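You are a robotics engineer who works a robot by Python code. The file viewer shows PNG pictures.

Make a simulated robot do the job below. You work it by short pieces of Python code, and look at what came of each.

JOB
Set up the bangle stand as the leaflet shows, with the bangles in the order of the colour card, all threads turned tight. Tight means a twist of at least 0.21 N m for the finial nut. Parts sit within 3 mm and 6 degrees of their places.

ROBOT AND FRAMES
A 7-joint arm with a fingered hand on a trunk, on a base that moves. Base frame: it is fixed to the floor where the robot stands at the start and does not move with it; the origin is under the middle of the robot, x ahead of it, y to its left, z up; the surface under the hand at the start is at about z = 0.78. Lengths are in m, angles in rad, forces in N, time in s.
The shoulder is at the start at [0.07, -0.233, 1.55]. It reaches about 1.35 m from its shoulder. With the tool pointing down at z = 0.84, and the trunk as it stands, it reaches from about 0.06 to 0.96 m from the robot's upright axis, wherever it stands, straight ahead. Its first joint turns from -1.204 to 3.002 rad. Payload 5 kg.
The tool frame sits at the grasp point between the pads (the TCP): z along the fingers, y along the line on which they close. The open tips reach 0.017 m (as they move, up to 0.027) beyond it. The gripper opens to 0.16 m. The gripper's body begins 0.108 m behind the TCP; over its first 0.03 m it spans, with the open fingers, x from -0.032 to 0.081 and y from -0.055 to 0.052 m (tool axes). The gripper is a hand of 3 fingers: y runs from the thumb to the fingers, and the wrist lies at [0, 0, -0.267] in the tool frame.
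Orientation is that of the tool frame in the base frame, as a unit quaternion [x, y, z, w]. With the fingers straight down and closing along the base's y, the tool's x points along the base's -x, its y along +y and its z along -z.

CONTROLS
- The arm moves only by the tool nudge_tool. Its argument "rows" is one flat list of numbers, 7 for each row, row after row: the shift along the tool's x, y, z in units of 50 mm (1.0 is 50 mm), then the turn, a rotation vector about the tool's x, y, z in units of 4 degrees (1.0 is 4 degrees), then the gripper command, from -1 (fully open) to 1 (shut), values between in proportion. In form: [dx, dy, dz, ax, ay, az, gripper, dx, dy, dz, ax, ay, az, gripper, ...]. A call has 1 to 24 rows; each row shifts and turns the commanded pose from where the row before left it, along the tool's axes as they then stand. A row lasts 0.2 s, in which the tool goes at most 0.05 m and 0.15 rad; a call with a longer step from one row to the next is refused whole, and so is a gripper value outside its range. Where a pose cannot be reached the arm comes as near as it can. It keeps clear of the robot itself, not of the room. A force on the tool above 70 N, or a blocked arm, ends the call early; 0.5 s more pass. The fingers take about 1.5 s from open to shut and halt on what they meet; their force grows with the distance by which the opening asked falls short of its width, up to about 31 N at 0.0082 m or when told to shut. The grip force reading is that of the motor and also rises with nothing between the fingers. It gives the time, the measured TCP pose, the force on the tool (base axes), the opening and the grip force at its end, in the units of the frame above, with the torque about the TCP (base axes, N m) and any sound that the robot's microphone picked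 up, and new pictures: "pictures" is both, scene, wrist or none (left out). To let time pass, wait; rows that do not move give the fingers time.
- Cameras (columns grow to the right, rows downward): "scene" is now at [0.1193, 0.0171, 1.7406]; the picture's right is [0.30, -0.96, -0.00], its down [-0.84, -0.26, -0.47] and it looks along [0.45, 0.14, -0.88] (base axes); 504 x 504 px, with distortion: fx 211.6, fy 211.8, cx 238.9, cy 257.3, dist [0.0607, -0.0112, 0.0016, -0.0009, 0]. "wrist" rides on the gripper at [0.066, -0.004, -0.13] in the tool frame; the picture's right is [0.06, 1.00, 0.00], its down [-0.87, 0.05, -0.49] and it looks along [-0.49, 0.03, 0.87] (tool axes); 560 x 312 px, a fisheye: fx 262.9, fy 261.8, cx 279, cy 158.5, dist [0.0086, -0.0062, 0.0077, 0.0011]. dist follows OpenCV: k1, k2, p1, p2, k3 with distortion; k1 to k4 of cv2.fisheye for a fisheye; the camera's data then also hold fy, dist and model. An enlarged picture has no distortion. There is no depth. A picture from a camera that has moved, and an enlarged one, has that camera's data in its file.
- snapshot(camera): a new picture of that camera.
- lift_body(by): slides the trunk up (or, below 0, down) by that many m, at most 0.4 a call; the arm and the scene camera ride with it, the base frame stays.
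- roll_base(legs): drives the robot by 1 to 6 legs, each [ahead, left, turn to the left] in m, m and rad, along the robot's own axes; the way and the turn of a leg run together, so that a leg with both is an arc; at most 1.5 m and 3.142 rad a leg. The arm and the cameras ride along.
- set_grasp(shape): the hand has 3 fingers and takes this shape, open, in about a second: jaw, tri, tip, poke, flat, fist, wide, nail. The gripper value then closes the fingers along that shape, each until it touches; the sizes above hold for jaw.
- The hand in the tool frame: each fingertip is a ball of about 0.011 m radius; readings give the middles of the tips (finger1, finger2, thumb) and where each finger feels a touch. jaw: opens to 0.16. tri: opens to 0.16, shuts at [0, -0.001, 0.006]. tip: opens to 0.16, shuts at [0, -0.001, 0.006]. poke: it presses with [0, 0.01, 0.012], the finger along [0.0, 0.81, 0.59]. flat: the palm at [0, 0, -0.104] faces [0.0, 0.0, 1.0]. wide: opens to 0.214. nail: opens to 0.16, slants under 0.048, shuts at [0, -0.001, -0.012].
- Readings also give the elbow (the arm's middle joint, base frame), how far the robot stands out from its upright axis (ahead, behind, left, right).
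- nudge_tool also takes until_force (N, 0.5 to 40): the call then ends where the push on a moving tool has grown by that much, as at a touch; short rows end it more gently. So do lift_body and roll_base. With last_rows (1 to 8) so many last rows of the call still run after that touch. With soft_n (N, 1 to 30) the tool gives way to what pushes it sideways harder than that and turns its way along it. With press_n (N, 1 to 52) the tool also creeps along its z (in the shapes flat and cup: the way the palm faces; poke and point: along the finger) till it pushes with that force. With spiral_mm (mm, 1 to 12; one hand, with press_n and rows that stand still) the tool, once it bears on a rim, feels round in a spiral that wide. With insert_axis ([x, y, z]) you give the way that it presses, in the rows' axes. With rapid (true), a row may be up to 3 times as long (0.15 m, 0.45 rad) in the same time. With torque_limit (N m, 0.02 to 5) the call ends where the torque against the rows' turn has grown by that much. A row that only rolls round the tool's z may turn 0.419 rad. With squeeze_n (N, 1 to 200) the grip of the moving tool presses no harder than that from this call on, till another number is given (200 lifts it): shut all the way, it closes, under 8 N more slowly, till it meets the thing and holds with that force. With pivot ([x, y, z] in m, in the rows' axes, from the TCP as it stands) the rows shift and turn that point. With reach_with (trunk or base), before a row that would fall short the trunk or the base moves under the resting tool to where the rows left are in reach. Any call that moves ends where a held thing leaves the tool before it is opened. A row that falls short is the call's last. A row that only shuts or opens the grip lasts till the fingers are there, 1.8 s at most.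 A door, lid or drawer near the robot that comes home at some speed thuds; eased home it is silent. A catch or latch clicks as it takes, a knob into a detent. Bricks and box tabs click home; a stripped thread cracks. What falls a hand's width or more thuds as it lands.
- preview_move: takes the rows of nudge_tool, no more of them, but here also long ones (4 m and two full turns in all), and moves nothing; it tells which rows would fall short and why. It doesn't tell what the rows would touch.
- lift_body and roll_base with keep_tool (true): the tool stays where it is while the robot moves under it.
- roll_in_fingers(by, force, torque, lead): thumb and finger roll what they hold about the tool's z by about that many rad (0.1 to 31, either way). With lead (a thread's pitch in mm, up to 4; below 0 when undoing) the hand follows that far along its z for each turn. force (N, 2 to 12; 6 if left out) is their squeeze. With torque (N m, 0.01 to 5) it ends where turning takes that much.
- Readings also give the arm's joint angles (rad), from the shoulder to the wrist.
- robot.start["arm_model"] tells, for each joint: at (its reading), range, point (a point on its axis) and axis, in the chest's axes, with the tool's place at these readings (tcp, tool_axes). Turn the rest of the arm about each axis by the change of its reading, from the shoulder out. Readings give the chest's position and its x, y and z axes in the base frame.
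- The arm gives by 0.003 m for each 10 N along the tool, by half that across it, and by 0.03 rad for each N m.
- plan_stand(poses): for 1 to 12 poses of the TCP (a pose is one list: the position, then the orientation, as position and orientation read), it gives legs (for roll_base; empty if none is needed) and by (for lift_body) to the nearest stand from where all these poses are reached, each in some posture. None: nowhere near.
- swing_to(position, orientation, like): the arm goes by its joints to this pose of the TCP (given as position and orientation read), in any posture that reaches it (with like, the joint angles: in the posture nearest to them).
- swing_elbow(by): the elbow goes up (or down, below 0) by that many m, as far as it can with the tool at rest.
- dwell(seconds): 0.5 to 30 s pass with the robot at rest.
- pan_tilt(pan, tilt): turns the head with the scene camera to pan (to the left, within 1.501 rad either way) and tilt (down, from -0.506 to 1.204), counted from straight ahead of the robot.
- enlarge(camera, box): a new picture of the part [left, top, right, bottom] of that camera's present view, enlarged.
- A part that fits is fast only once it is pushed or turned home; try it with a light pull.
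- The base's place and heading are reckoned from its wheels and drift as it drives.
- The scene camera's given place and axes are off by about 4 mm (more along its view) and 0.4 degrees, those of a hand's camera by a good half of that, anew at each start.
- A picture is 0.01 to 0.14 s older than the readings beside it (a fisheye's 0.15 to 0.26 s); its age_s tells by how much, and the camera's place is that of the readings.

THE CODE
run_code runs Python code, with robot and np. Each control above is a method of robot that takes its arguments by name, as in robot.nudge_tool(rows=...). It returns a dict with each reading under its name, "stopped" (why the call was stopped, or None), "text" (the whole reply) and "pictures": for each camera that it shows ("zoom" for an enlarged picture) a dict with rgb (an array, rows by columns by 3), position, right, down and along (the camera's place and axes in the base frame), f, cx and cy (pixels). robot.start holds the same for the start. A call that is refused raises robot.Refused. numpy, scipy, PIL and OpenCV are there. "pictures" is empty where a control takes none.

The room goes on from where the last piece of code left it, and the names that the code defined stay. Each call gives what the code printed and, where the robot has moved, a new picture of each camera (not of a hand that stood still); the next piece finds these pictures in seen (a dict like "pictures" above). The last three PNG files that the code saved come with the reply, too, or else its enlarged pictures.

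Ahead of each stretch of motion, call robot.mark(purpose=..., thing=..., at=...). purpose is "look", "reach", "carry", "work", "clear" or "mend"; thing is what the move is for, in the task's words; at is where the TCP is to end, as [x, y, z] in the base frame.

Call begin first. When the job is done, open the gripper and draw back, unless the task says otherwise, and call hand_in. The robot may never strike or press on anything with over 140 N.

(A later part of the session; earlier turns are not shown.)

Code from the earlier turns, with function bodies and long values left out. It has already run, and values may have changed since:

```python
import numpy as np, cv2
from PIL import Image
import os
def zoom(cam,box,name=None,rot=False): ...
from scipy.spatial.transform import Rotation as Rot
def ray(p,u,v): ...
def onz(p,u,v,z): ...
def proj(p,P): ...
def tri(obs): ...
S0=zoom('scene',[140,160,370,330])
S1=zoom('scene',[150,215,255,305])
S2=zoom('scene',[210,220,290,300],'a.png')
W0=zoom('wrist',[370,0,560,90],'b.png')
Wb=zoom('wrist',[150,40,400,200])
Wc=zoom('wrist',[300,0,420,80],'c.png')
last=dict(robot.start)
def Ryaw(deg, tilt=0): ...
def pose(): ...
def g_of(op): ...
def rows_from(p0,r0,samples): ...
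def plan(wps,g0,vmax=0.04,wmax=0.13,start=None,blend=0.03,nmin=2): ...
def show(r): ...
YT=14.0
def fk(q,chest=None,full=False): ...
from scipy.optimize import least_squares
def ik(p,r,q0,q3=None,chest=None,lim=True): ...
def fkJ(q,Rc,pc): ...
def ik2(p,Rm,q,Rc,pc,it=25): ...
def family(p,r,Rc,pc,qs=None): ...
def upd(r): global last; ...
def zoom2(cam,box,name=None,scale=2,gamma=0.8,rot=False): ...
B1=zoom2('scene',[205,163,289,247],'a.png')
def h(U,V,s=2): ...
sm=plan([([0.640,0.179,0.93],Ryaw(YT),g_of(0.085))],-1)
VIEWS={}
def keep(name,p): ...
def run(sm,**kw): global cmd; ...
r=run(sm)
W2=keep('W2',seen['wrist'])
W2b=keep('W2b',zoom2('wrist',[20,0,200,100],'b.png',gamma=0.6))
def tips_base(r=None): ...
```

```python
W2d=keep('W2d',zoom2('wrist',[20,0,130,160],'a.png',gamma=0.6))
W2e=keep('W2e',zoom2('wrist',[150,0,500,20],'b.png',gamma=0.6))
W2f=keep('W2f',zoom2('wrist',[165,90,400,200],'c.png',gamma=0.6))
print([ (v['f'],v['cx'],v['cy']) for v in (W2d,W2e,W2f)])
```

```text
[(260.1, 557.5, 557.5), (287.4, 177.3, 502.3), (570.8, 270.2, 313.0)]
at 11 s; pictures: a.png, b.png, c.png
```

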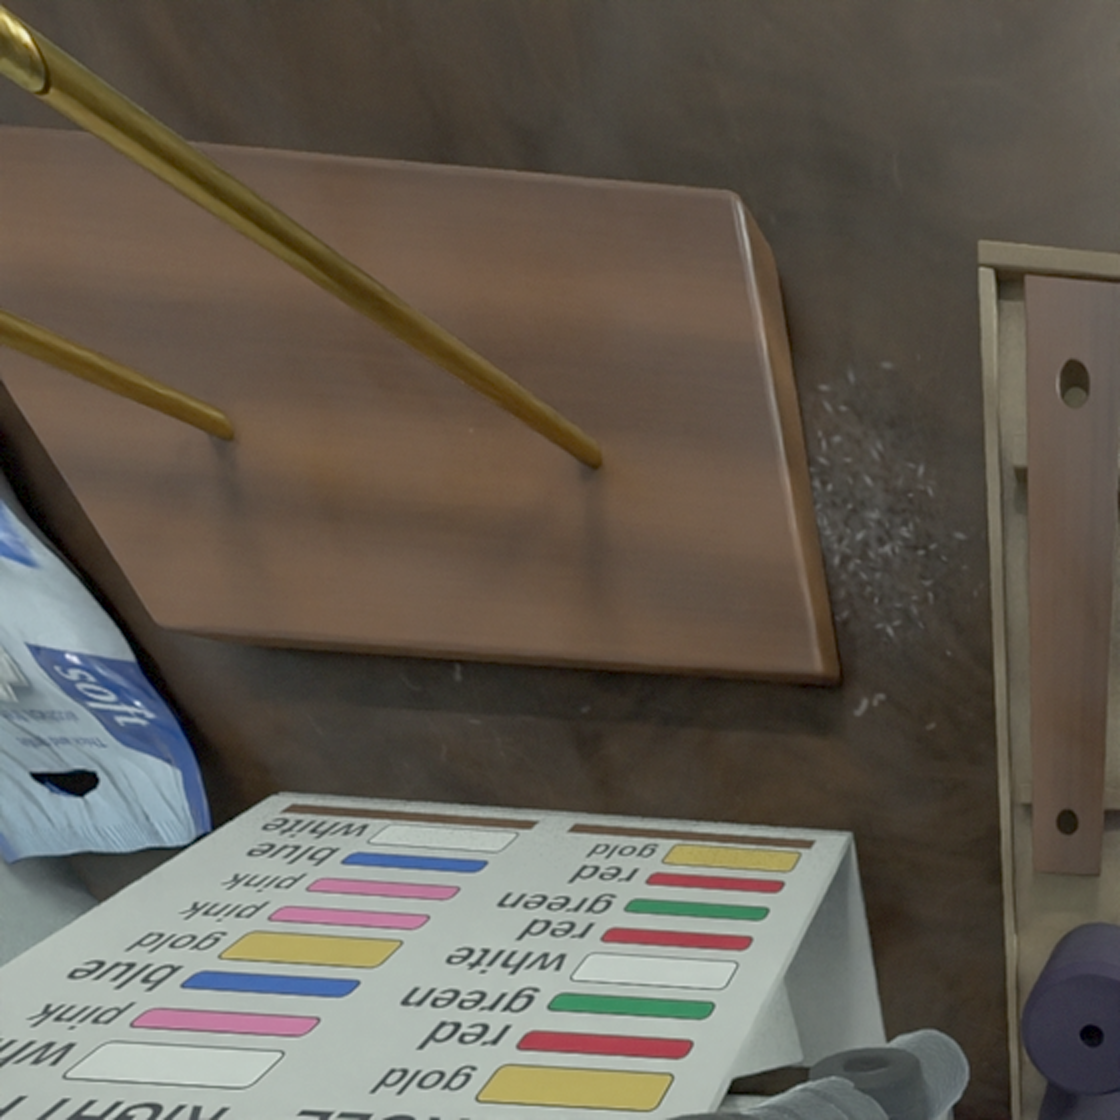

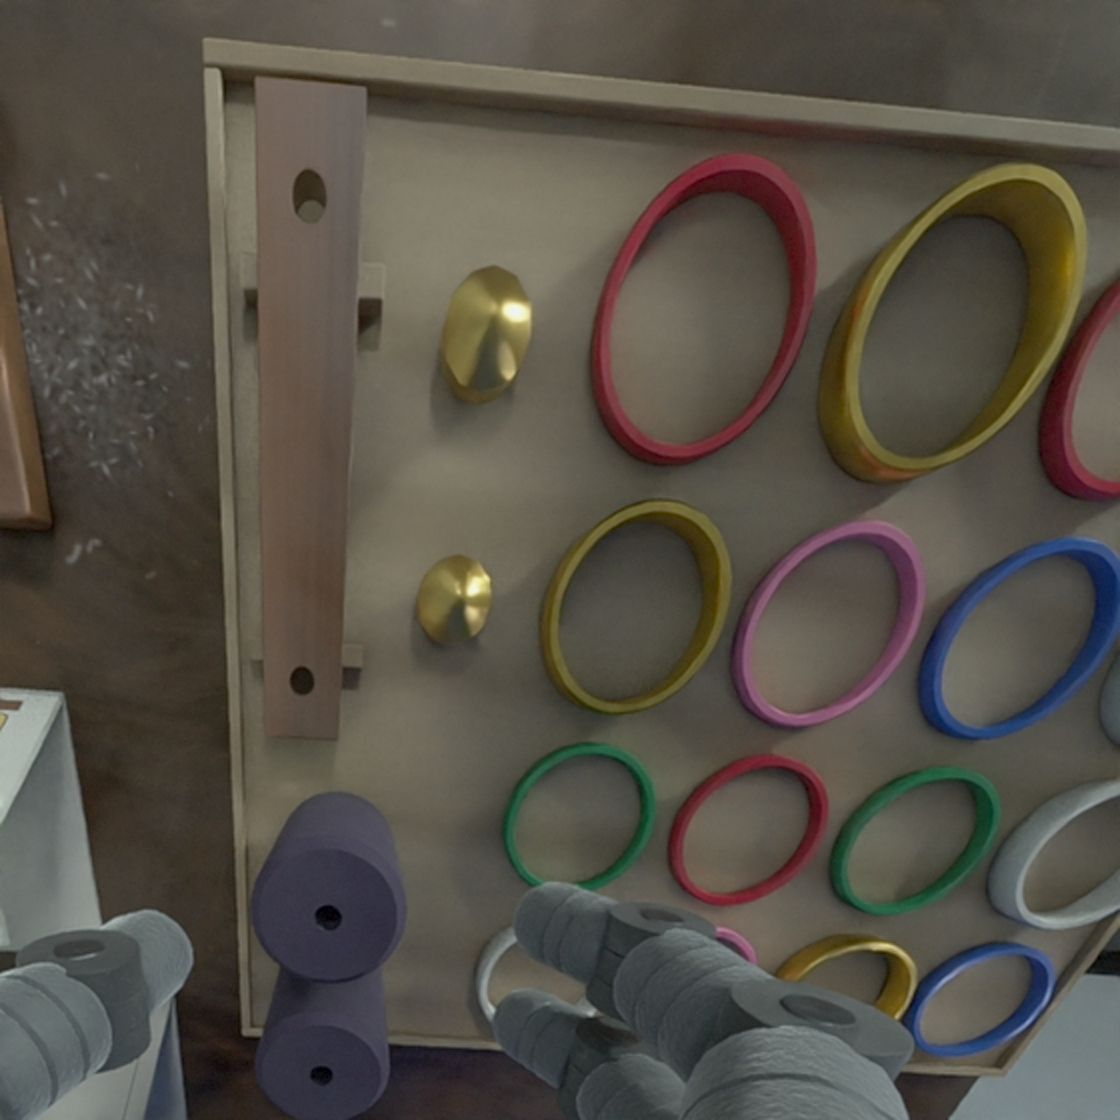

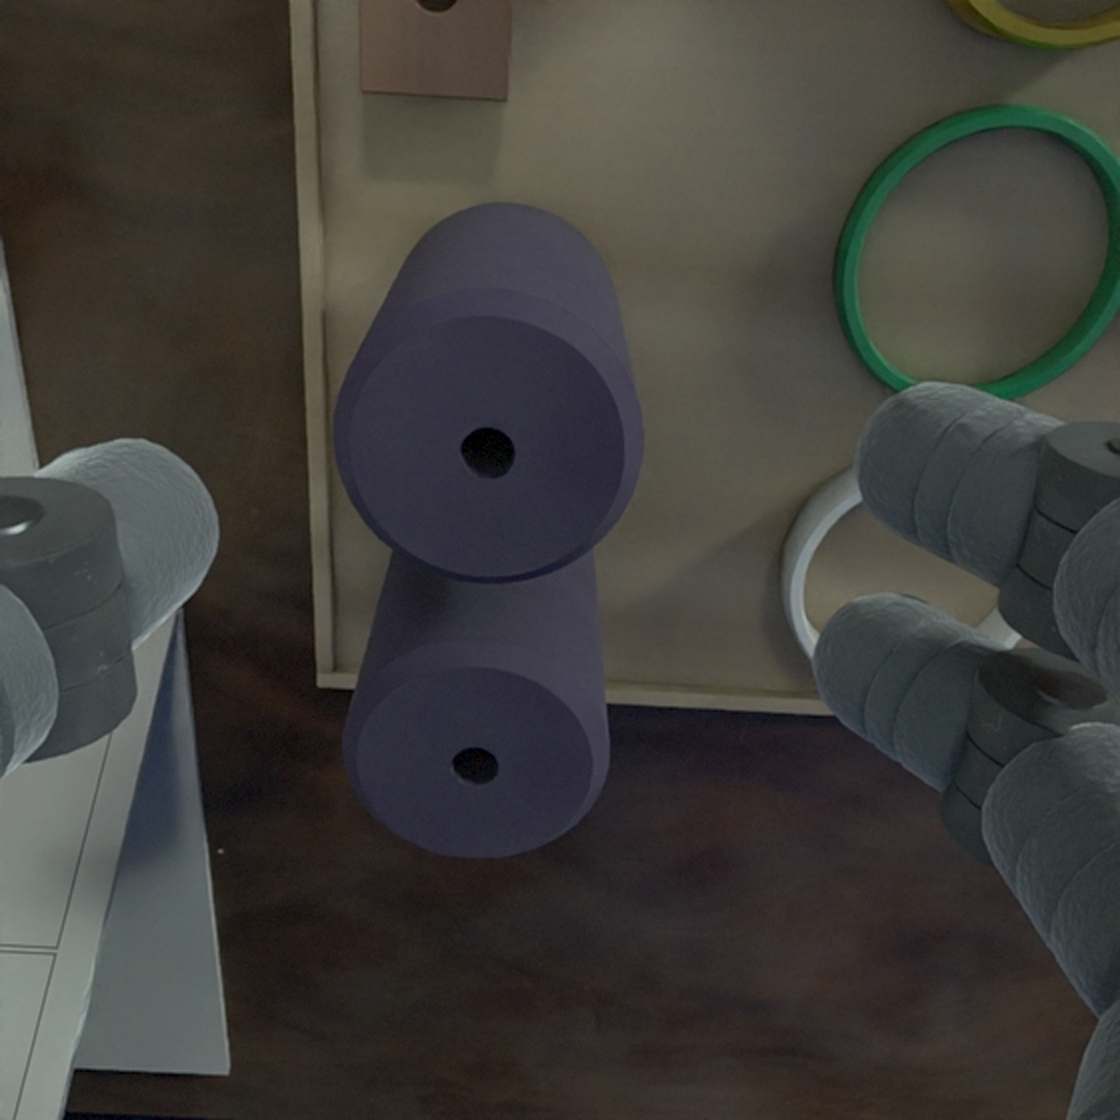

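```python
for n,v in dict(S0=S0,S1=S1,S2=S2,W0=W0,Wb=Wb,Wc=Wc).items():
    v=dict(v);v['tcp']=np.array(robot.start['position']);v['quat']=np.array(robot.start['orientation']);VIEWS[n]=v
def station(n):
    v=VIEWS[n];return ('S' if n[0] in 'SB' else 'W',)+tuple(np.round(v['position'],4))
OBS=[]
def ob(pt,*items):
    for it in items:
        n,u,v=it[:3];s=it[3] if len(it)>3 else 2
        uv=h(u,v,s) if s!=1 else (u,v)
        OBS.append((pt,n,uv[0],uv[1],it[4] if len(it)>4 else 0.7))
ob('RN',('W2a',550,499),('W2c',231,912),('W1b',502,1026),('W1f',130,363,1,1.5),('B1',215,922),('B5',236.5,146,1),('S2',186.5,139,1),('W0',199.5,307,1,1.0))
ob('RF',('W2a',532,947),('B1',137,842),('B5',189,97,1),('S2',191.5,68,1),('W0',171.5,446,1,1.0))
ob('BF',('W2c',176,416),('W2e',302,681),('W1b',506,890),('W1f',138,67.5,1,1.5),('B2',129,713),('B5',307.5,248,1),('S2',201.5,263,1),('W0',114.5,217,1,1.0))
ob('BN',('W2e',310,195),('W2d',1073,383),('W1b',353,679),('B2',287,877),('B5',402.5,347,1),('S2',192.5,407,1))
ob('TNR',('W2e',204,39),('W2d',978,241),('W1b',290,622),('B2',386,913,2,1.2))
ob('TFR',('W2a',305,834),('W2f',318,686),('W0',45,508,1,1.5),('S2',250,93,1,1.2))
ob('TFL',('W2e',1004,1075),('W1a',1068,953,2,1.2))
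ob('BFR',('W2c',99,529),('W1f',141,134,1,2))
ob('RL0',('W2b',668,517,2,1.5),('W1b',172,785,2,1.2),('B2',523,690,2,1.2),('B4',144.5,344.5,1,1.5))
ob('RR0',('W2b',253,485,2,1.5),('W1b',21,826,2,1.2),('B2',703,577,2,1.2),('B4',280.5,257,1,1.5))
ob('CARD',('W2b',960,938,2,1.2),('W1b',427,923,2,1.2))
ob('BASEFL',('W2b',947,771,2,1.5),('W1b',368,847,2,1.2))
OLD={'S0','S1','S2','W0','Wb','Wc'}
def axes(v):
    M=np.array([v['right'],v['down'],v['along']]).T
    U,_,Vt=np.linalg.svd(M);return U@Vt
CAL=dict(W=np.zeros(6),S=np.zeros(6),odo=np.zeros(3),st={})
def campose(v,kind,cal,old=False,st=None):
    R=axes(v);t=np.array(v['position'],float);m=cal[kind]
    t=t+R@m[:3];R=R@cv2.Rodrigues(m[3:])[0]
    if st is not None: t=t+st[:3];R=cv2.Rodrigues(st[3:])[0]@R
    if old:
        Rz=cv2.Rodrigues(np.array([0,0,cal['odo'][2]]))[0];c=np.array([.6,.1,0]);t=Rz@(t-c)+c+np.r_[cal['odo'][:2],0];R=Rz@R
    return R,t
def fix(v,kind='W',name=None):
    R,t=campose(v,kind,CAL,name in OLD,CAL['st'].get(station(name)) if name else None)
    w=dict(v);w.update(position=t,right=R[:,0],down=R[:,1],along=R[:,2]);return w
PTS={}
EXTRA=[]
def bundle(verbose=True):
    names=sorted({o[0] for o in OBS});sts=sorted({station(o[1]) for o in OBS})
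    for n in names:
        if n not in PTS:
            oo=[(VIEWS[o[1]],o[2],o[3]) for o in OBS if o[0]==n];PTS[n]=tri(oo)[0]
    x0=np.r_[CAL['W'],CAL['S'],CAL['odo'],np.zeros(6*len(sts)),np.concatenate([PTS[n] for n in names])]
    def unpack(x):
        cal=dict(W=x[:6],S=x[6:12],odo=x[12:15],st={s:x[15+6*i:21+6*i] for i,s in enumerate(sts)})
        k=15+6*len(sts);return cal,{n:x[k+3*i:k+3*i+3] for i,n in enumerate(names)}
    AXS={o[1]:None for o in OBS};ST={n:station(n) for n in AXS}
    def f(x):
        cal,P=unpack(x);res=[]
        cp={n:campose(VIEWS[n],ST[n][0],cal,n in OLD,cal['st'][ST[n]]) for n in AXS}
        for pt,n,u,v,sg in OBS:
            R,t=cp[n];c=(P[pt]-t)@R;V=VIEWS[n]
            res+=[(c[0]/c[2]*V['f']+V['cx']-u)/sg,(c[1]/c[2]*V['f']+V['cy']-v)/sg]
        res=np.r_[res,cal['W'][:3]/0.0018,cal['W'][3:]/0.003,cal['S'][:3]/np.array([.003,.003,.006]),cal['S'][3:]/0.005,cal['odo']/0.03]
        for s in sts: res=np.r_[res,cal['st'][s][:3]/(0.0005 if s[0]=='W' else 0.001),cal['st'][s][3:]/0.0015]
        for e in EXTRA: res=np.r_[res,e(cal,P)]
        return res
    s=least_squares(f,x0,loss='soft_l1',f_scale=2.,x_scale=1e-3)
    cal,P=unpack(s.x);CAL.update(cal);PTS.update(P)
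    sd=np.sqrt(np.diag(np.linalg.inv(s.jac.T@s.jac)));cs,Ps=unpack(sd)
    if verbose:
        print('cost',s.cost,len(s.fun));print('W',(cal['W']*1000).round(1),'+-',(cs['W']*1000).round(1));print('S',(cal['S']*1000).round(1),'odo',cal['odo'])
        for k,v in cal['st'].items(): print(k,(v*1000).round(1))
        for n in names: print(n,P[n],(Ps[n]*1000).round(1))
        r=s.fun[:2*len(OBS)].reshape(-1,2)
        print([(o[0],o[1],e.round(1)) for o,e in zip(OBS,r) if np.abs(e).max()>1.8])
EXTRA.append(lambda c,P:[(P['BF'][2]-P['BN'][2])/2e-4,(P['RN'][2]-P['RF'][2])/2e-4,(P['TNR'][2]-P['TFR'][2])/3e-4,(P['TNR'][2]-P['TFL'][2])/3e-4,(P['RL0'][2]-P['RR0'][2])/2e-4,(P['BF'][2]-P['BFR'][2])/3e-4])
bundle()
print(np.linalg.norm(PTS['BF']-PTS['BN']),np.linalg.norm(PTS['RL0']-PTS['RR0']))
```

```text
cost 12.145676569175958 153
W [ 0.   0.1 -0.3  1.  -0.2  1.7] +- [1.5 1.5 1.7 2.2 1.7 2.1]
S [ 1.4 -0.3  4.9  1.5  3.2 -0.8] odo [-0.0016 -0.0011  0.004 ]
('S', np.float64(-0.1338), np.float64(0.421), np.float64(1.7529)) [-0.  -0.3 -0.3 -0.4  0.8 -0.1]
('S', np.float64(0.1193), np.float64(0.0171), np.float64(1.7406)) [ 0.   0.1  0.2  0.6 -0.5 -0.1]
('W', np.float64(0.4736), np.float64(0.4653), np.float64(1.1156)) [-0.1  0.1 -0.1  1.   1.2 -0.1]
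('W', np.float64(0.5729), np.float64(0.1611), np.float64(1.0602)) [ 0.1 -0.   0.2 -0.7 -0.6 -0.5]
('W', np.float64(0.7351), np.float64(0.0205), np.float64(1.1138)) [-0.  -0.  -0.  -0.  -0.5  0.3]
BASEFL [0.5593 0.0352 0.7828] [1.9 2.7 3.4]
BF [0.5789 0.1408 0.8064] [1.6 1.6 2. ]
BFR [0.6015 0.1316 0.8064] [1.6 1.7 2.1]
BN [0.4623 0.1121 0.8064] [1.7 1.7 2. ]
CARD [0.6145 0.0418 0.7797] [1.9 2.5 3.5]
RF [0.7061 0.1884 0.8765] [1.6 1.6 2. ]
RL0 [ 0.5229 -0.0425  0.797 ] [1.8 2.2 2.3]
RN [0.642  0.1726 0.8765] [1.5 1.6 1.9]
RR0 [ 0.5527 -0.1597  0.797 ] [1.9 2.6 2.3]
TFL [0.6507 0.5787 0.7891] [1.8 1.9 2.1]
TFR [0.756  0.1515 0.7892] [1.8 1.7 2.1]
TNR [0.4365 0.0735 0.7891] [1.8 1.8 2.1]
[]
0.12012741426828491 0.12090726209312405
at 11 s; pictures: none, as the robot has not moved
```

```python
def circ(c,r,n=90,R=None):
    a=np.linspace(0,2*np.pi,n,endpoint=False);X=np.c_[r*np.cos(a),r*np.sin(a),0*a]
    return np.array(c)+(X if R is None else X@R.T)
def sph(v,c,r,n=60):
    d=np.array(c)-v['position'];L=np.linalg.norm(d);d=d/L
    e1=np.cross(d,[1,0.1,0]);e1/=np.linalg.norm(e1);e2=np.cross(d,e1)
    return circ(np.array(c)-d*r*r/L,r*np.sqrt(1-r*r/L/L),n,np.c_[e1,e2,d])
def draw(v,curves,name,scale=2,gamma=0.6,crop=None,rad=1):
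    im=np.clip((v['rgb']/255.)**gamma*255,0,255).astype(np.uint8)
    im=cv2.resize(im,None,fx=scale,fy=scale,interpolation=cv2.INTER_CUBIC)
    cols=[(255,255,0),(0,255,255),(255,0,255),(0,255,0),(255,128,0)]
    for i,c in enumerate(curves):
        for u,w in proj(v,c):
            U,V=(u+.5)*scale-.5,(w+.5)*scale-.5
            if abs(U)<1e4 and abs(V)<1e4: cv2.circle(im,(int(round(U*16)),int(round(V*16))),int(rad*16),cols[i%5],-1,cv2.LINE_AA,4)
    if crop: im=im[crop[1]:crop[3],crop[0]:crop[2]]
    Image.fromarray(im).save(name)
v=fix(W2f,'W','W2f')
tb=tips_base()
RN=PTS['RN']
draw(v,[sph(v,t,0.011) for t in tb]+[circ(RN,0.0225),circ(RN-[0,0,0.005],0.025),circ([RN[0],RN[1],0.785],0.025),circ(RN,0.0045,24)],'a.png')
```

```text
at 11 s; pictures: a.png
```

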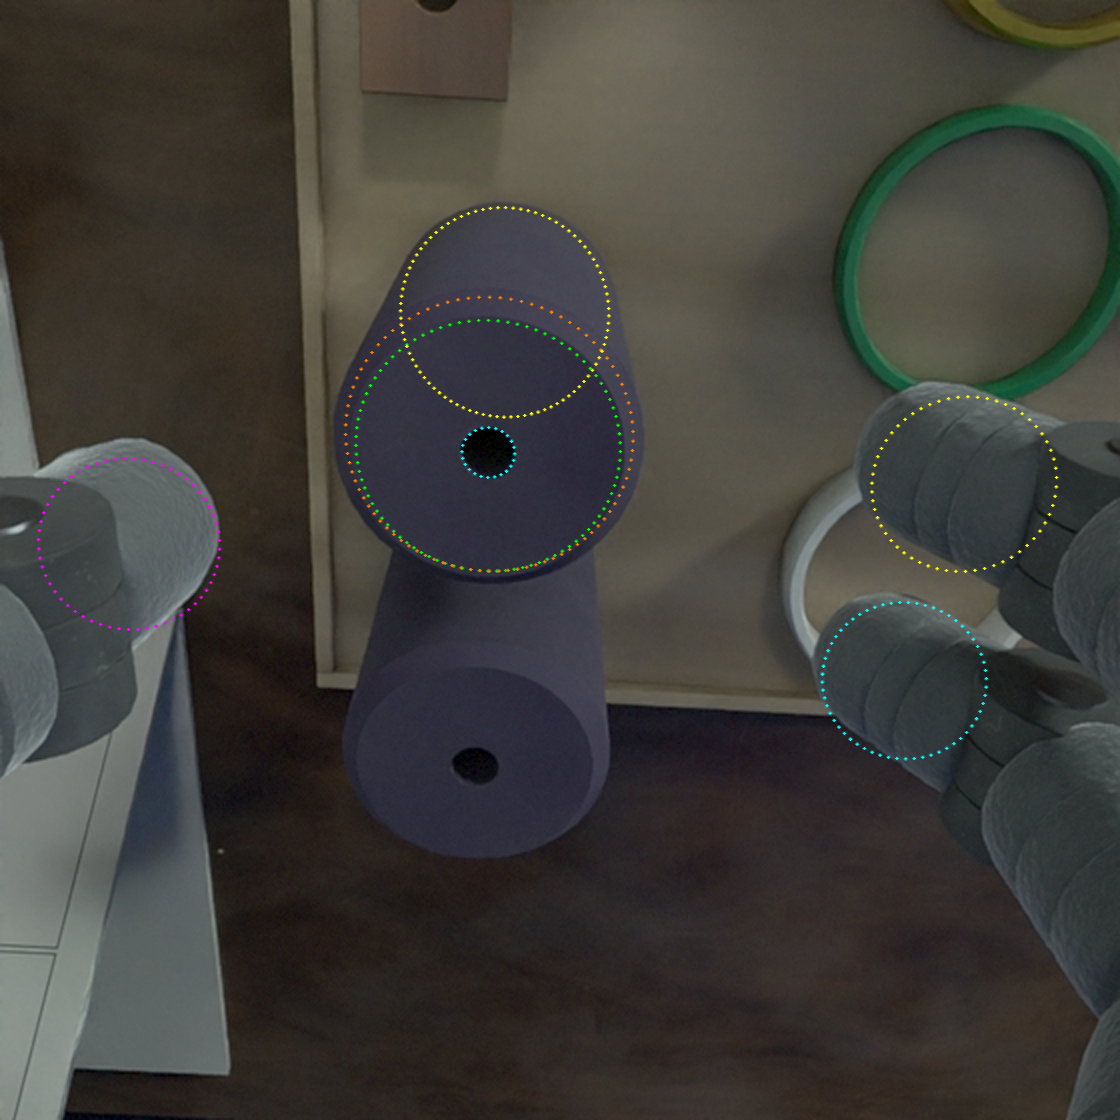

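```python
for n in ['W0','W1a','W2a']:
    v=VIEWS[n];R=Rot.from_quat(v['quat']);print(n,R.inv().apply(v['position']-v['tcp']),R.inv().apply(v['along']),R.inv().apply(v['right']))
tgt=np.array([0.6428,0.1734,0.823])
robot.mark(purpose='reach',thing='first velvet roll',at=tgt.tolist())
sm=plan([([tgt[0],tgt[1],0.895],Ryaw(YT),g_of(0.08)),(tgt,Ryaw(YT),g_of(0.072))],g_of(0.085),vmax=0.03)
r=run(sm)
W3=keep('W3',zoom2('wrist',[150,60,420,280],'a.png',gamma=0.6))
```

```text
W0 [ 0.0665 -0.0047 -0.1293] [-0.4913  0.0304  0.8704] [ 0.0592  0.9983 -0.0015]
W1a [ 0.0672 -0.004  -0.1318] [-0.4917  0.03    0.8703] [0.0613 0.9981 0.0002]
W2a [ 0.0671 -0.0047 -0.1285] [-0.4898  0.0327  0.8712] [ 0.0642  0.9979 -0.0014]
t 13.0 stop stopped in row 6: the force on the tool passed its limit at 76 N (the readings are from after the stop); the commanded pose is now the measured one pos [0.6491 0.175  0.8937] err [ 6.3  1.6 70.7] rot [4.72 1.04 0.26] F [-1.1, 3.4, 5.1] T [0.28, 0.16, -0.04] op 0.0725 gf 0.1
at 13 s; hardest force stop 76 N; pictures: scene, wrist, a.png
```

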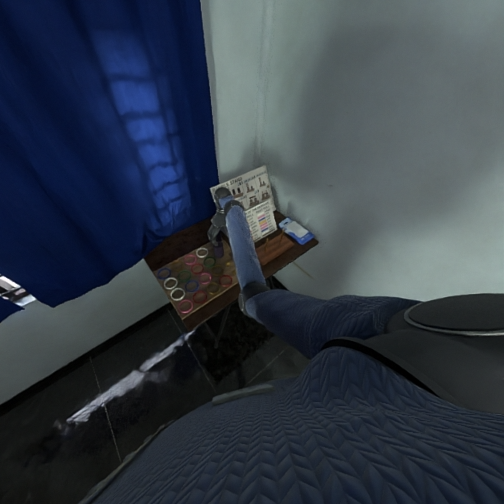

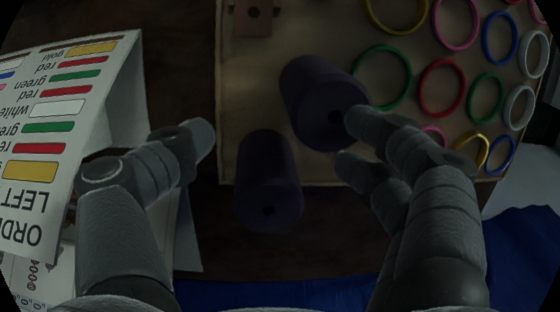

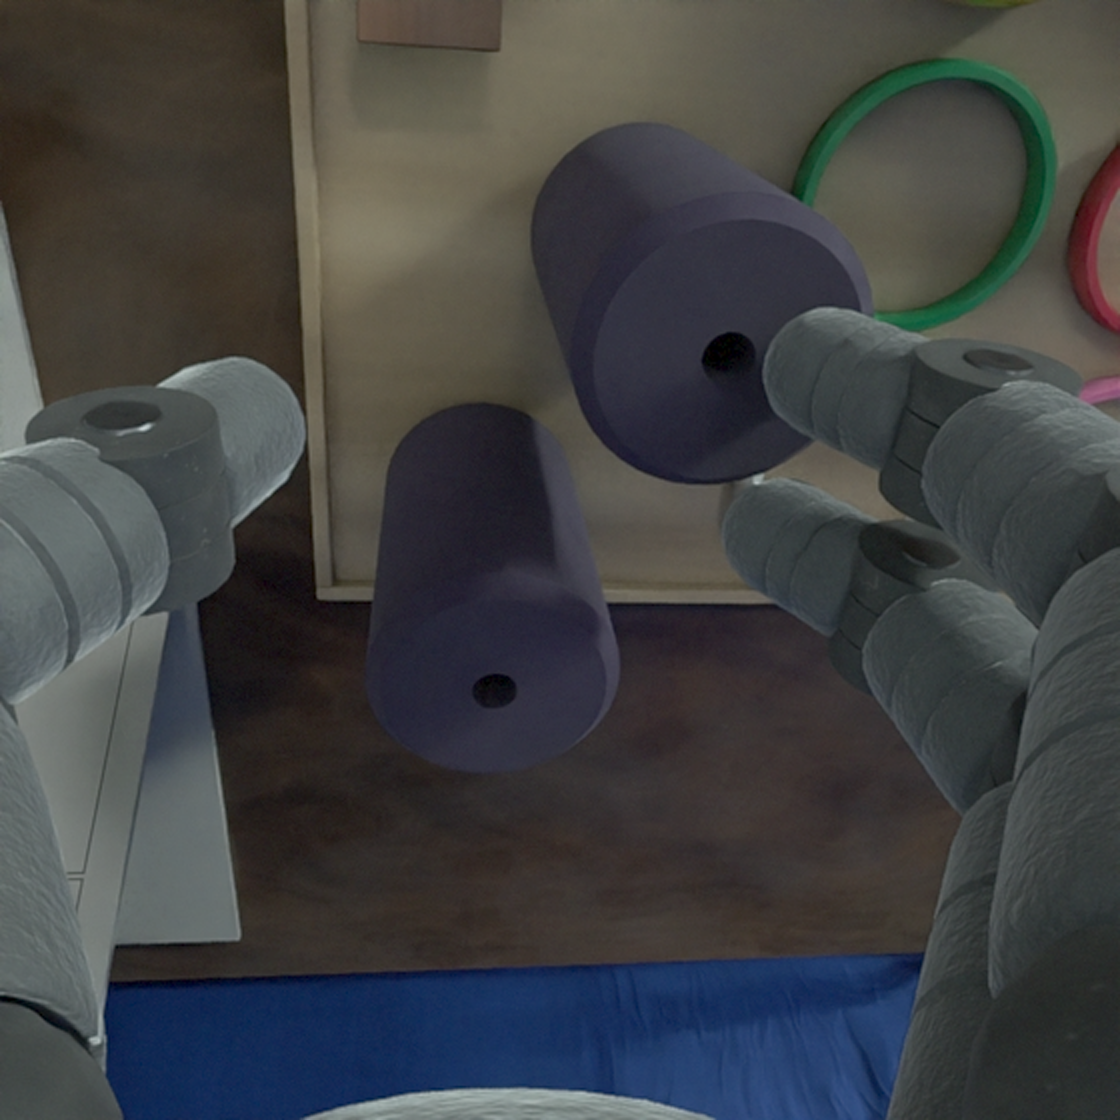

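```python
print(r['text'])
for s in sm: print(s[0],s[2])
print(fk(np.array(last['joint angles']),full=True))
B6=keep('B6',zoom2('scene',[180,180,264,290],'b.png',gamma=0.6))
B7=keep('B7',zoom2('scene',[195,210,245,265],'c.png',gamma=0.6))
```

```text
time: 13.0
position: [0.6491, 0.175, 0.8937]
orientation: [-0.124, 0.991, 0.042, -0.004]
ft_force: [-1.1, 3.4, 5.1]
ft_torque: [0.28, 0.16, -0.04]
opening: 0.0725
grasp_force: 0.1
shape: jaw
fingertips: [[0.0154, 0.0478, 0.0077], [-0.0144, 0.0469, 0.0053], [0.0001, -0.0476, 0.0049]]
touch: [[0.0153, 0.0493, 0.0192], -, -]
joint angles: [0.578, -0.042, 0.243, 1.203, -0.396, -1.806, -1.628]
elbow: [0.1429, 0.2278, 1.0993]
joints allow a turn about the tool's z of: [6.109, -2.094]
trunk travel left (down, up): [-0.94, 0.0]
robot x, y, heading: [-0.265, 0.4508, -0.01]
stands out: [0.969, 0.28, 0.28, 0.364]
chest position: [-0.2547, 0.4502, 1.5485]
chest axes: [[0.9999, -0.0133, -0.004], [0.0133, 0.9999, 0.0023], [0.004, -0.0023, 1.0]]
head pan, tilt: [-0.398, 0.902]
stops so far: 1, the hardest at 76 N
stopped in row 6: the force on the tool passed its limit at 76 N (the readings are from after the stop); the commanded pose is now the measured one
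[0.6385 0.1792 0.9225] -0.04675279786613137
[0.6415 0.1752 0.9016] -0.01132159306492695
[0.6428 0.1734 0.8756] 0.02696892744346601
[0.6428 0.1734 0.8493] 0.06348446372173304
[0.6428 0.1734 0.8307] 0.08934963525217218
[0.6428 0.1734 0.823 ] 0.10000000000000009
(array([0.6447, 0.1765, 0.8973]), array([[-0.9688, -0.2477, -0.0122],
       [-0.2479,  0.9654,  0.0811],
       [-0.0084,  0.0816, -0.9967]]), array([[-0.1928,  0.3061,  1.5489],
       [-0.194 ,  0.2181,  1.5488],
       [-0.1019,  0.2241,  1.4078],
       [ 0.1436,  0.2286,  1.0985],
       [ 0.5577,  0.139 ,  1.1409],
       [ 0.648 ,  0.1549,  1.1631],
       [ 0.6473,  0.1593,  1.1083]]))
at 13 s; pictures: b.png, c.png
```

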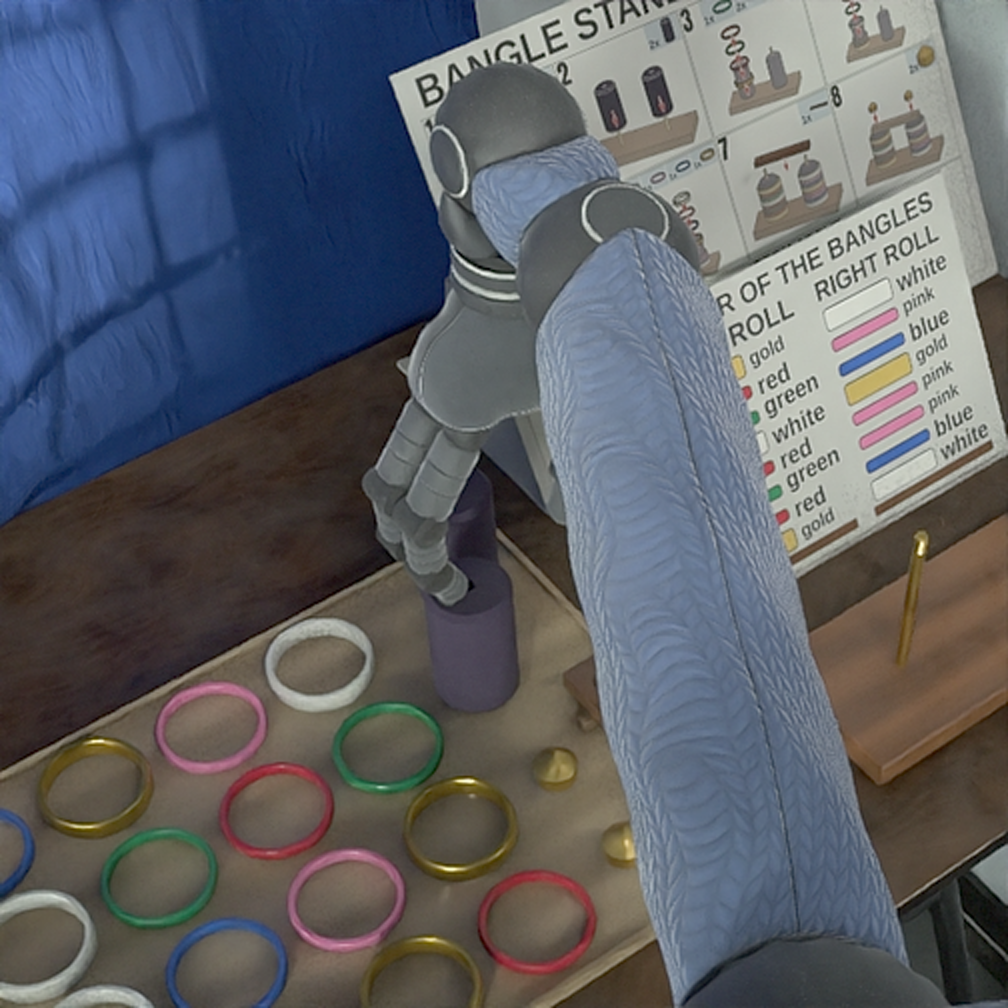

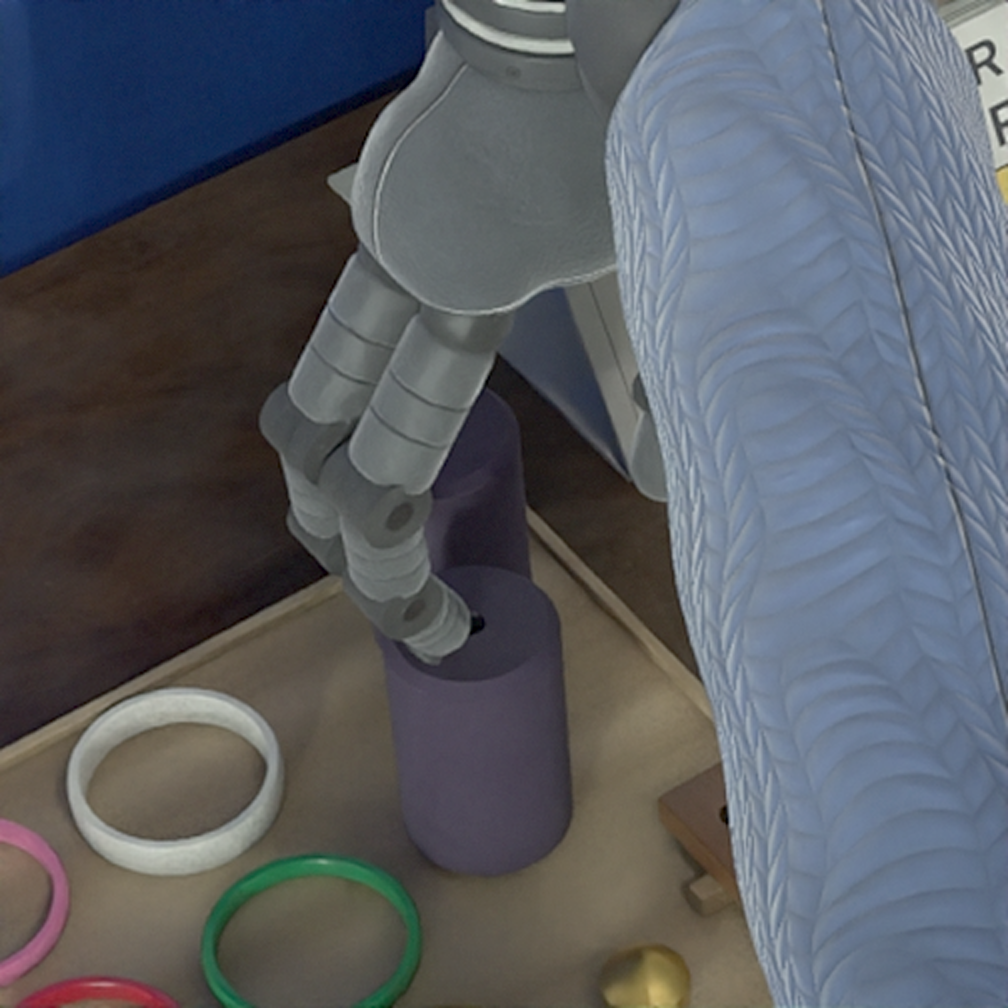

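```python
v=fix(W3,'W');b=fix(B7,'S')
X,e=tri([(v,*h(728,352)),(b,*h(472,623))]);print('top',X,e,onz(v,*h(728,352),0.8765))
print('far',onz(v,*h(495,690),0.8765),PTS['RF'])
print('tray corner',onz(v,*h(317,600),0.7892),PTS['TFR'])
T=onz(v,*h(728,352),0.8765)
cv=[circ(T,0.023),circ(T-[0,0,0.005],0.0265),circ([T[0],T[1],0.785],0.0265)]+[sph(v,t,0.011) for t in tips_base()]
draw(v,cv,'a.png')
draw(b,cv[:3],'b.png')
b6=fix(B6,'S');b1=fix(B1,'S')
print('card TR now',onz(b6,*h(944,175),0.95),'before',onz(b1,*h(783,427),0.95))
print(os.listdir('pics')[:50]);print(open('now.json').read()[:600])
```

```text
top [0.6259 0.2048 0.8765] [0.0013652999825900301, 0.001365299982590008] [0.6248 0.2037 0.8765]
far [0.7067 0.1867 0.8765] [0.7061 0.1884 0.8765]
tray corner [0.7573 0.1496 0.7892] [0.756  0.1515 0.7892]
card TR now [ 0.7802 -0.1923  0.95  ] before [ 0.7846 -0.1956  0.95  ]
['011_zoom.png', '001_scene.png', '021_zoom.png', '015_scene.json', '007_zoom.json', '031_zoom.json', '012_zoom.json', '054_zoom.json', '022_scene.json', '004_zoom.png', '013_zoom.json', '019_scene.json', '052_wrist.json', '008_zoom.png', '000_scene.png', '044_zoom.png', '003_zoom.json', '036_wrist.png', '041_zoom.json', '017_scene.json', '005_zoom.png', '052_wrist.png', '023_zoom.png', '052_scene.json', '043_scene.json', '043_wrist.json', '040_zoom.json', '002_zoom.json', '000_wrist.json', '000_scene.json', '001_wrist.json', '048_zoom.json', '051_zoom.json', '012_zoom.png', '025_scene.json', '025_wrist.json', '045_zoom.png', '011_zoom.json', '007_zoom.png', '038_zoom.json', '051_zoom.png', '039_zoom.json', '040_zoom.png', '010_zoom.json', '001_wrist.png', '029_zoom.png', '008_zoom.json', '009_zoom.png', '030_zoom.json', '047_zoom.json']
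{"scene": "pics/052_scene", "wrist": "pics/052_wrist"}
at 13 s; pictures: a.png, b.png
```

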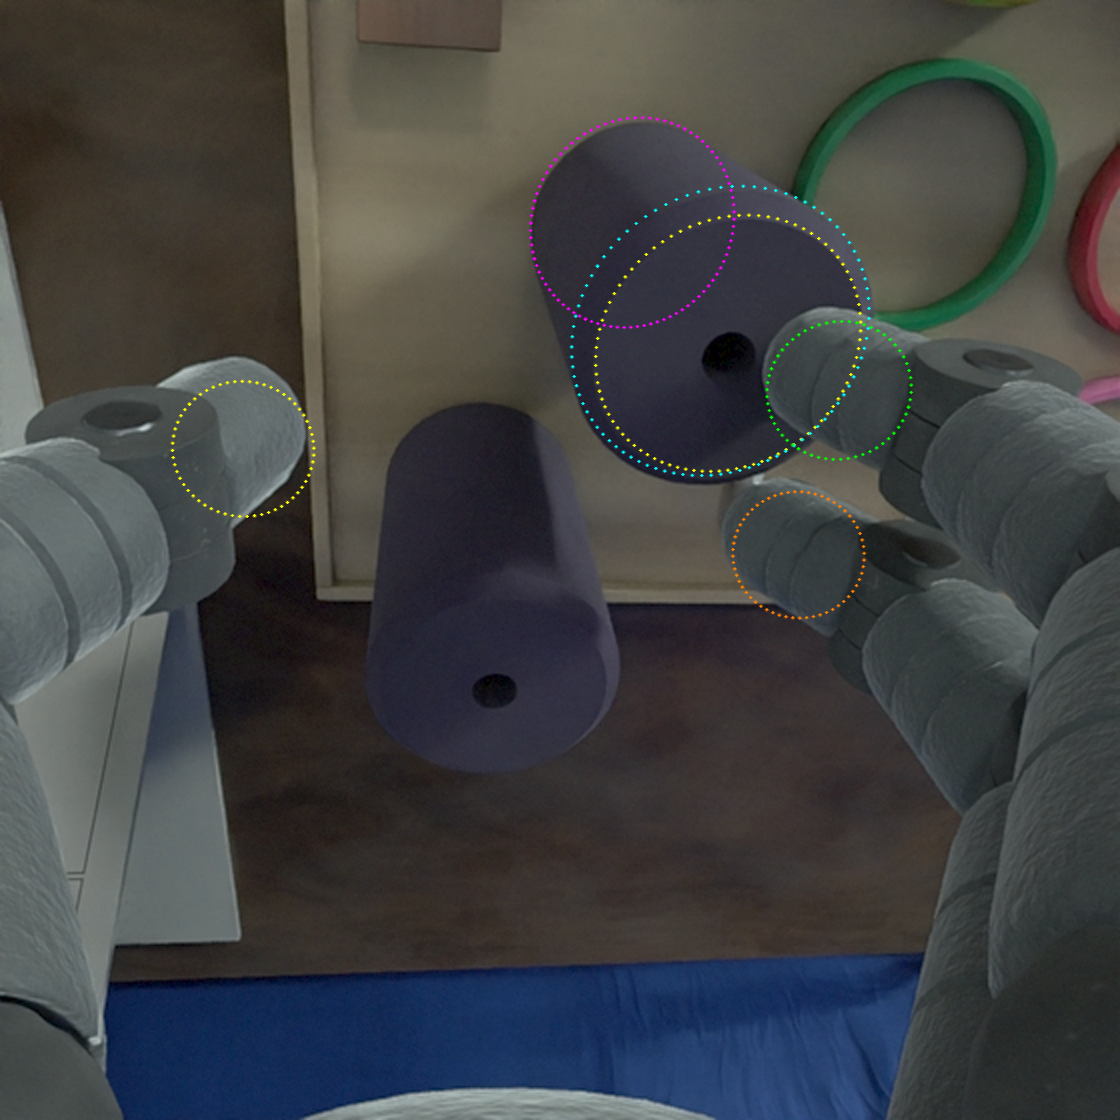

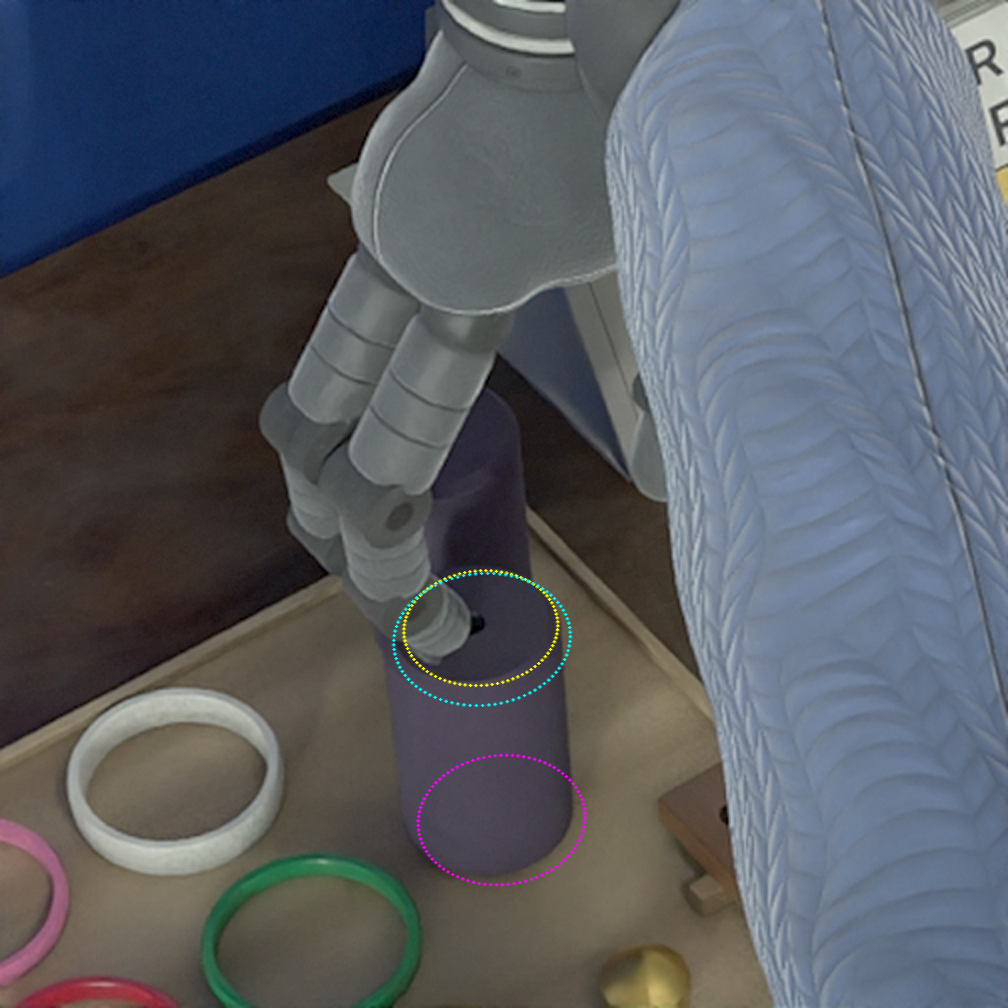

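```python
def warp_plane(v,O,e1,e2,ext,res=0.0005):
    a=np.arange(ext[0],ext[1],res);b=np.arange(ext[2],ext[3],res)
    A,Bq=np.meshgrid(a,b);X=np.array(O)+A[...,None]*np.array(e1)+Bq[...,None]*np.array(e2)
    uv=proj(v,X.reshape(-1,3)).reshape(*A.shape,2).astype(np.float32)
    return cv2.remap(v['rgb'],uv[...,0],uv[...,1],cv2.INTER_CUBIC)
U=np.array([np.cos(np.radians(14)),np.sin(np.radians(14)),0]);V=np.array([-U[1],U[0],0])
W3b=keep('W3b',zoom2('wrist',[20,0,200,200]))
print('card corner now',onz(fix(keep('W3r',seen['wrist']),'W'),139,29,0.7797),PTS['CARD'])
e2=np.array([0.105,0,0])[0]*U+np.array([0,0,0.17]);e2/=np.linalg.norm(e2)
O=PTS['CARD']
ims=[warp_plane(x,O,-V,-e2,(-0.02,0.28,-0.22,0.02)) for x in (fix(B1,'S'),fix(B6,'S'),fix(W2d,'W'),fix(W3b,'W'))]
Image.fromarray(np.vstack([np.hstack(ims[:2]),np.hstack(ims[2:])])).save('a.png')
```

```text
card corner now [0.6158 0.0369 0.7797] [0.6145 0.0418 0.7797]
at 13 s; pictures: a.png
```

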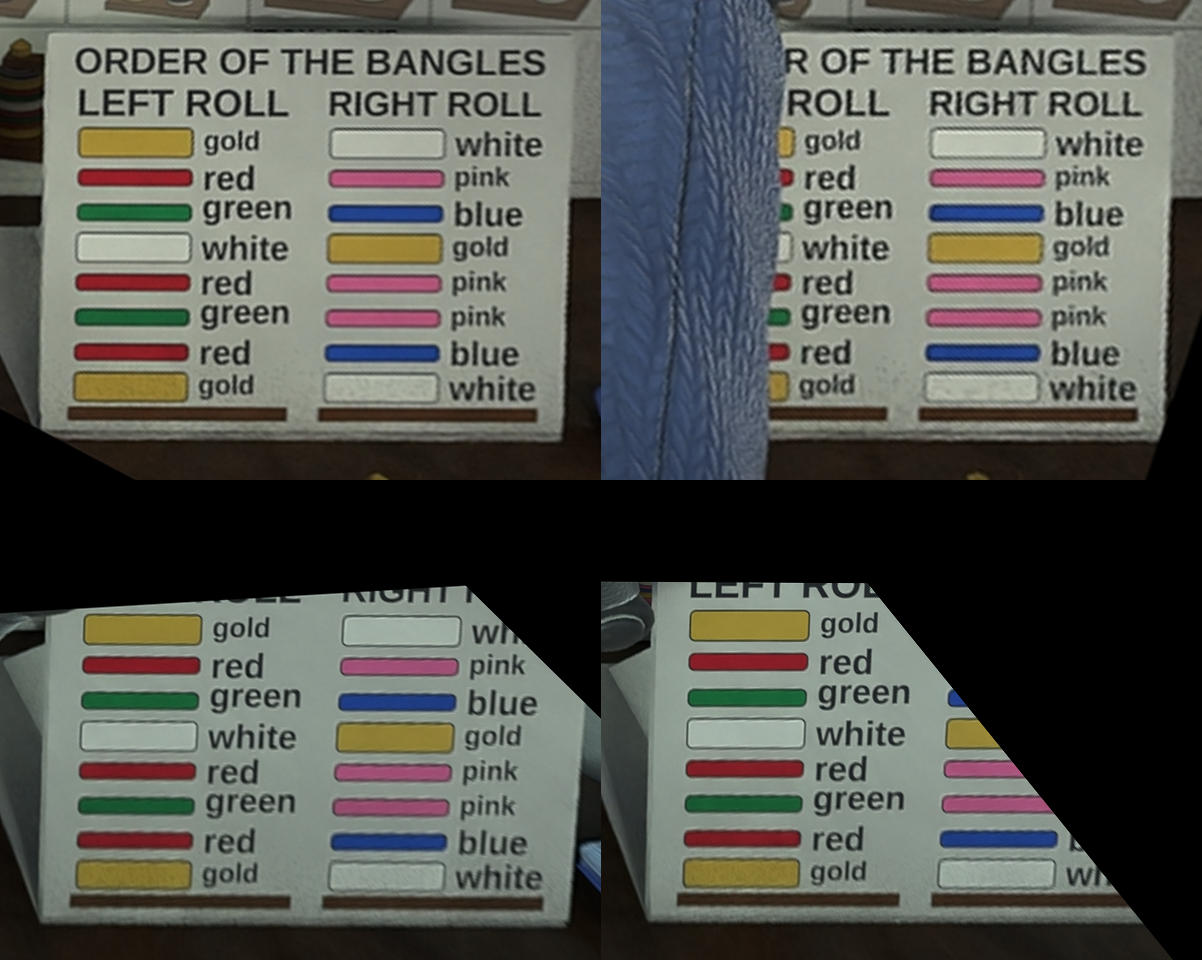

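```python
p0,r0=pose()
tgt=np.array([0.6255,0.2055,0.915])
robot.mark(purpose='mend',thing='first velvet roll',at=tgt.tolist())
g0=g_of(0.072);g1=g_of(0.09)
sm=[(p0+[0,0,0.006],r0,g0),(p0+[0,0,0.018],r0,g0)]
sm+=[(a,b,g1) for a,b,_ in plan([(tgt,Ryaw(YT),g1)],g1,vmax=0.015,start=(p0+[0,0,0.018],r0))]
r=run(sm)
print(r['joint angles'],r['fingertips'])
W4=keep('W4',zoom2('wrist',[150,30,420,250],gamma=0.6))
v=fix(W4,'W');T=np.array([0.6248,0.2037,0.8765])
draw(v,[circ(T,0.023),circ(T,0.0045,24),circ(PTS['RF'],0.0045,24)]+[sph(v,t,0.011) for t in tips_base()],'a.png')
```

```text
t 14.7 stop None pos [0.6237 0.2046 0.9146] err [-1.8 -0.9 -0.4] rot [-0.84 -0.68  0.7 ] F [0.6, -0.3, -0.2] T [-0.02, -0.02, -0.01] op 0.0897 gf 0.0
[0.51, -0.04, 0.117, 1.346, -0.396, -1.854, -1.541] [[0.0149, 0.0552, 0.0061], [-0.015, 0.055, 0.005], [0.0004, -0.0566, 0.0049]]
at 15 s; pictures: scene, wrist, a.png
```

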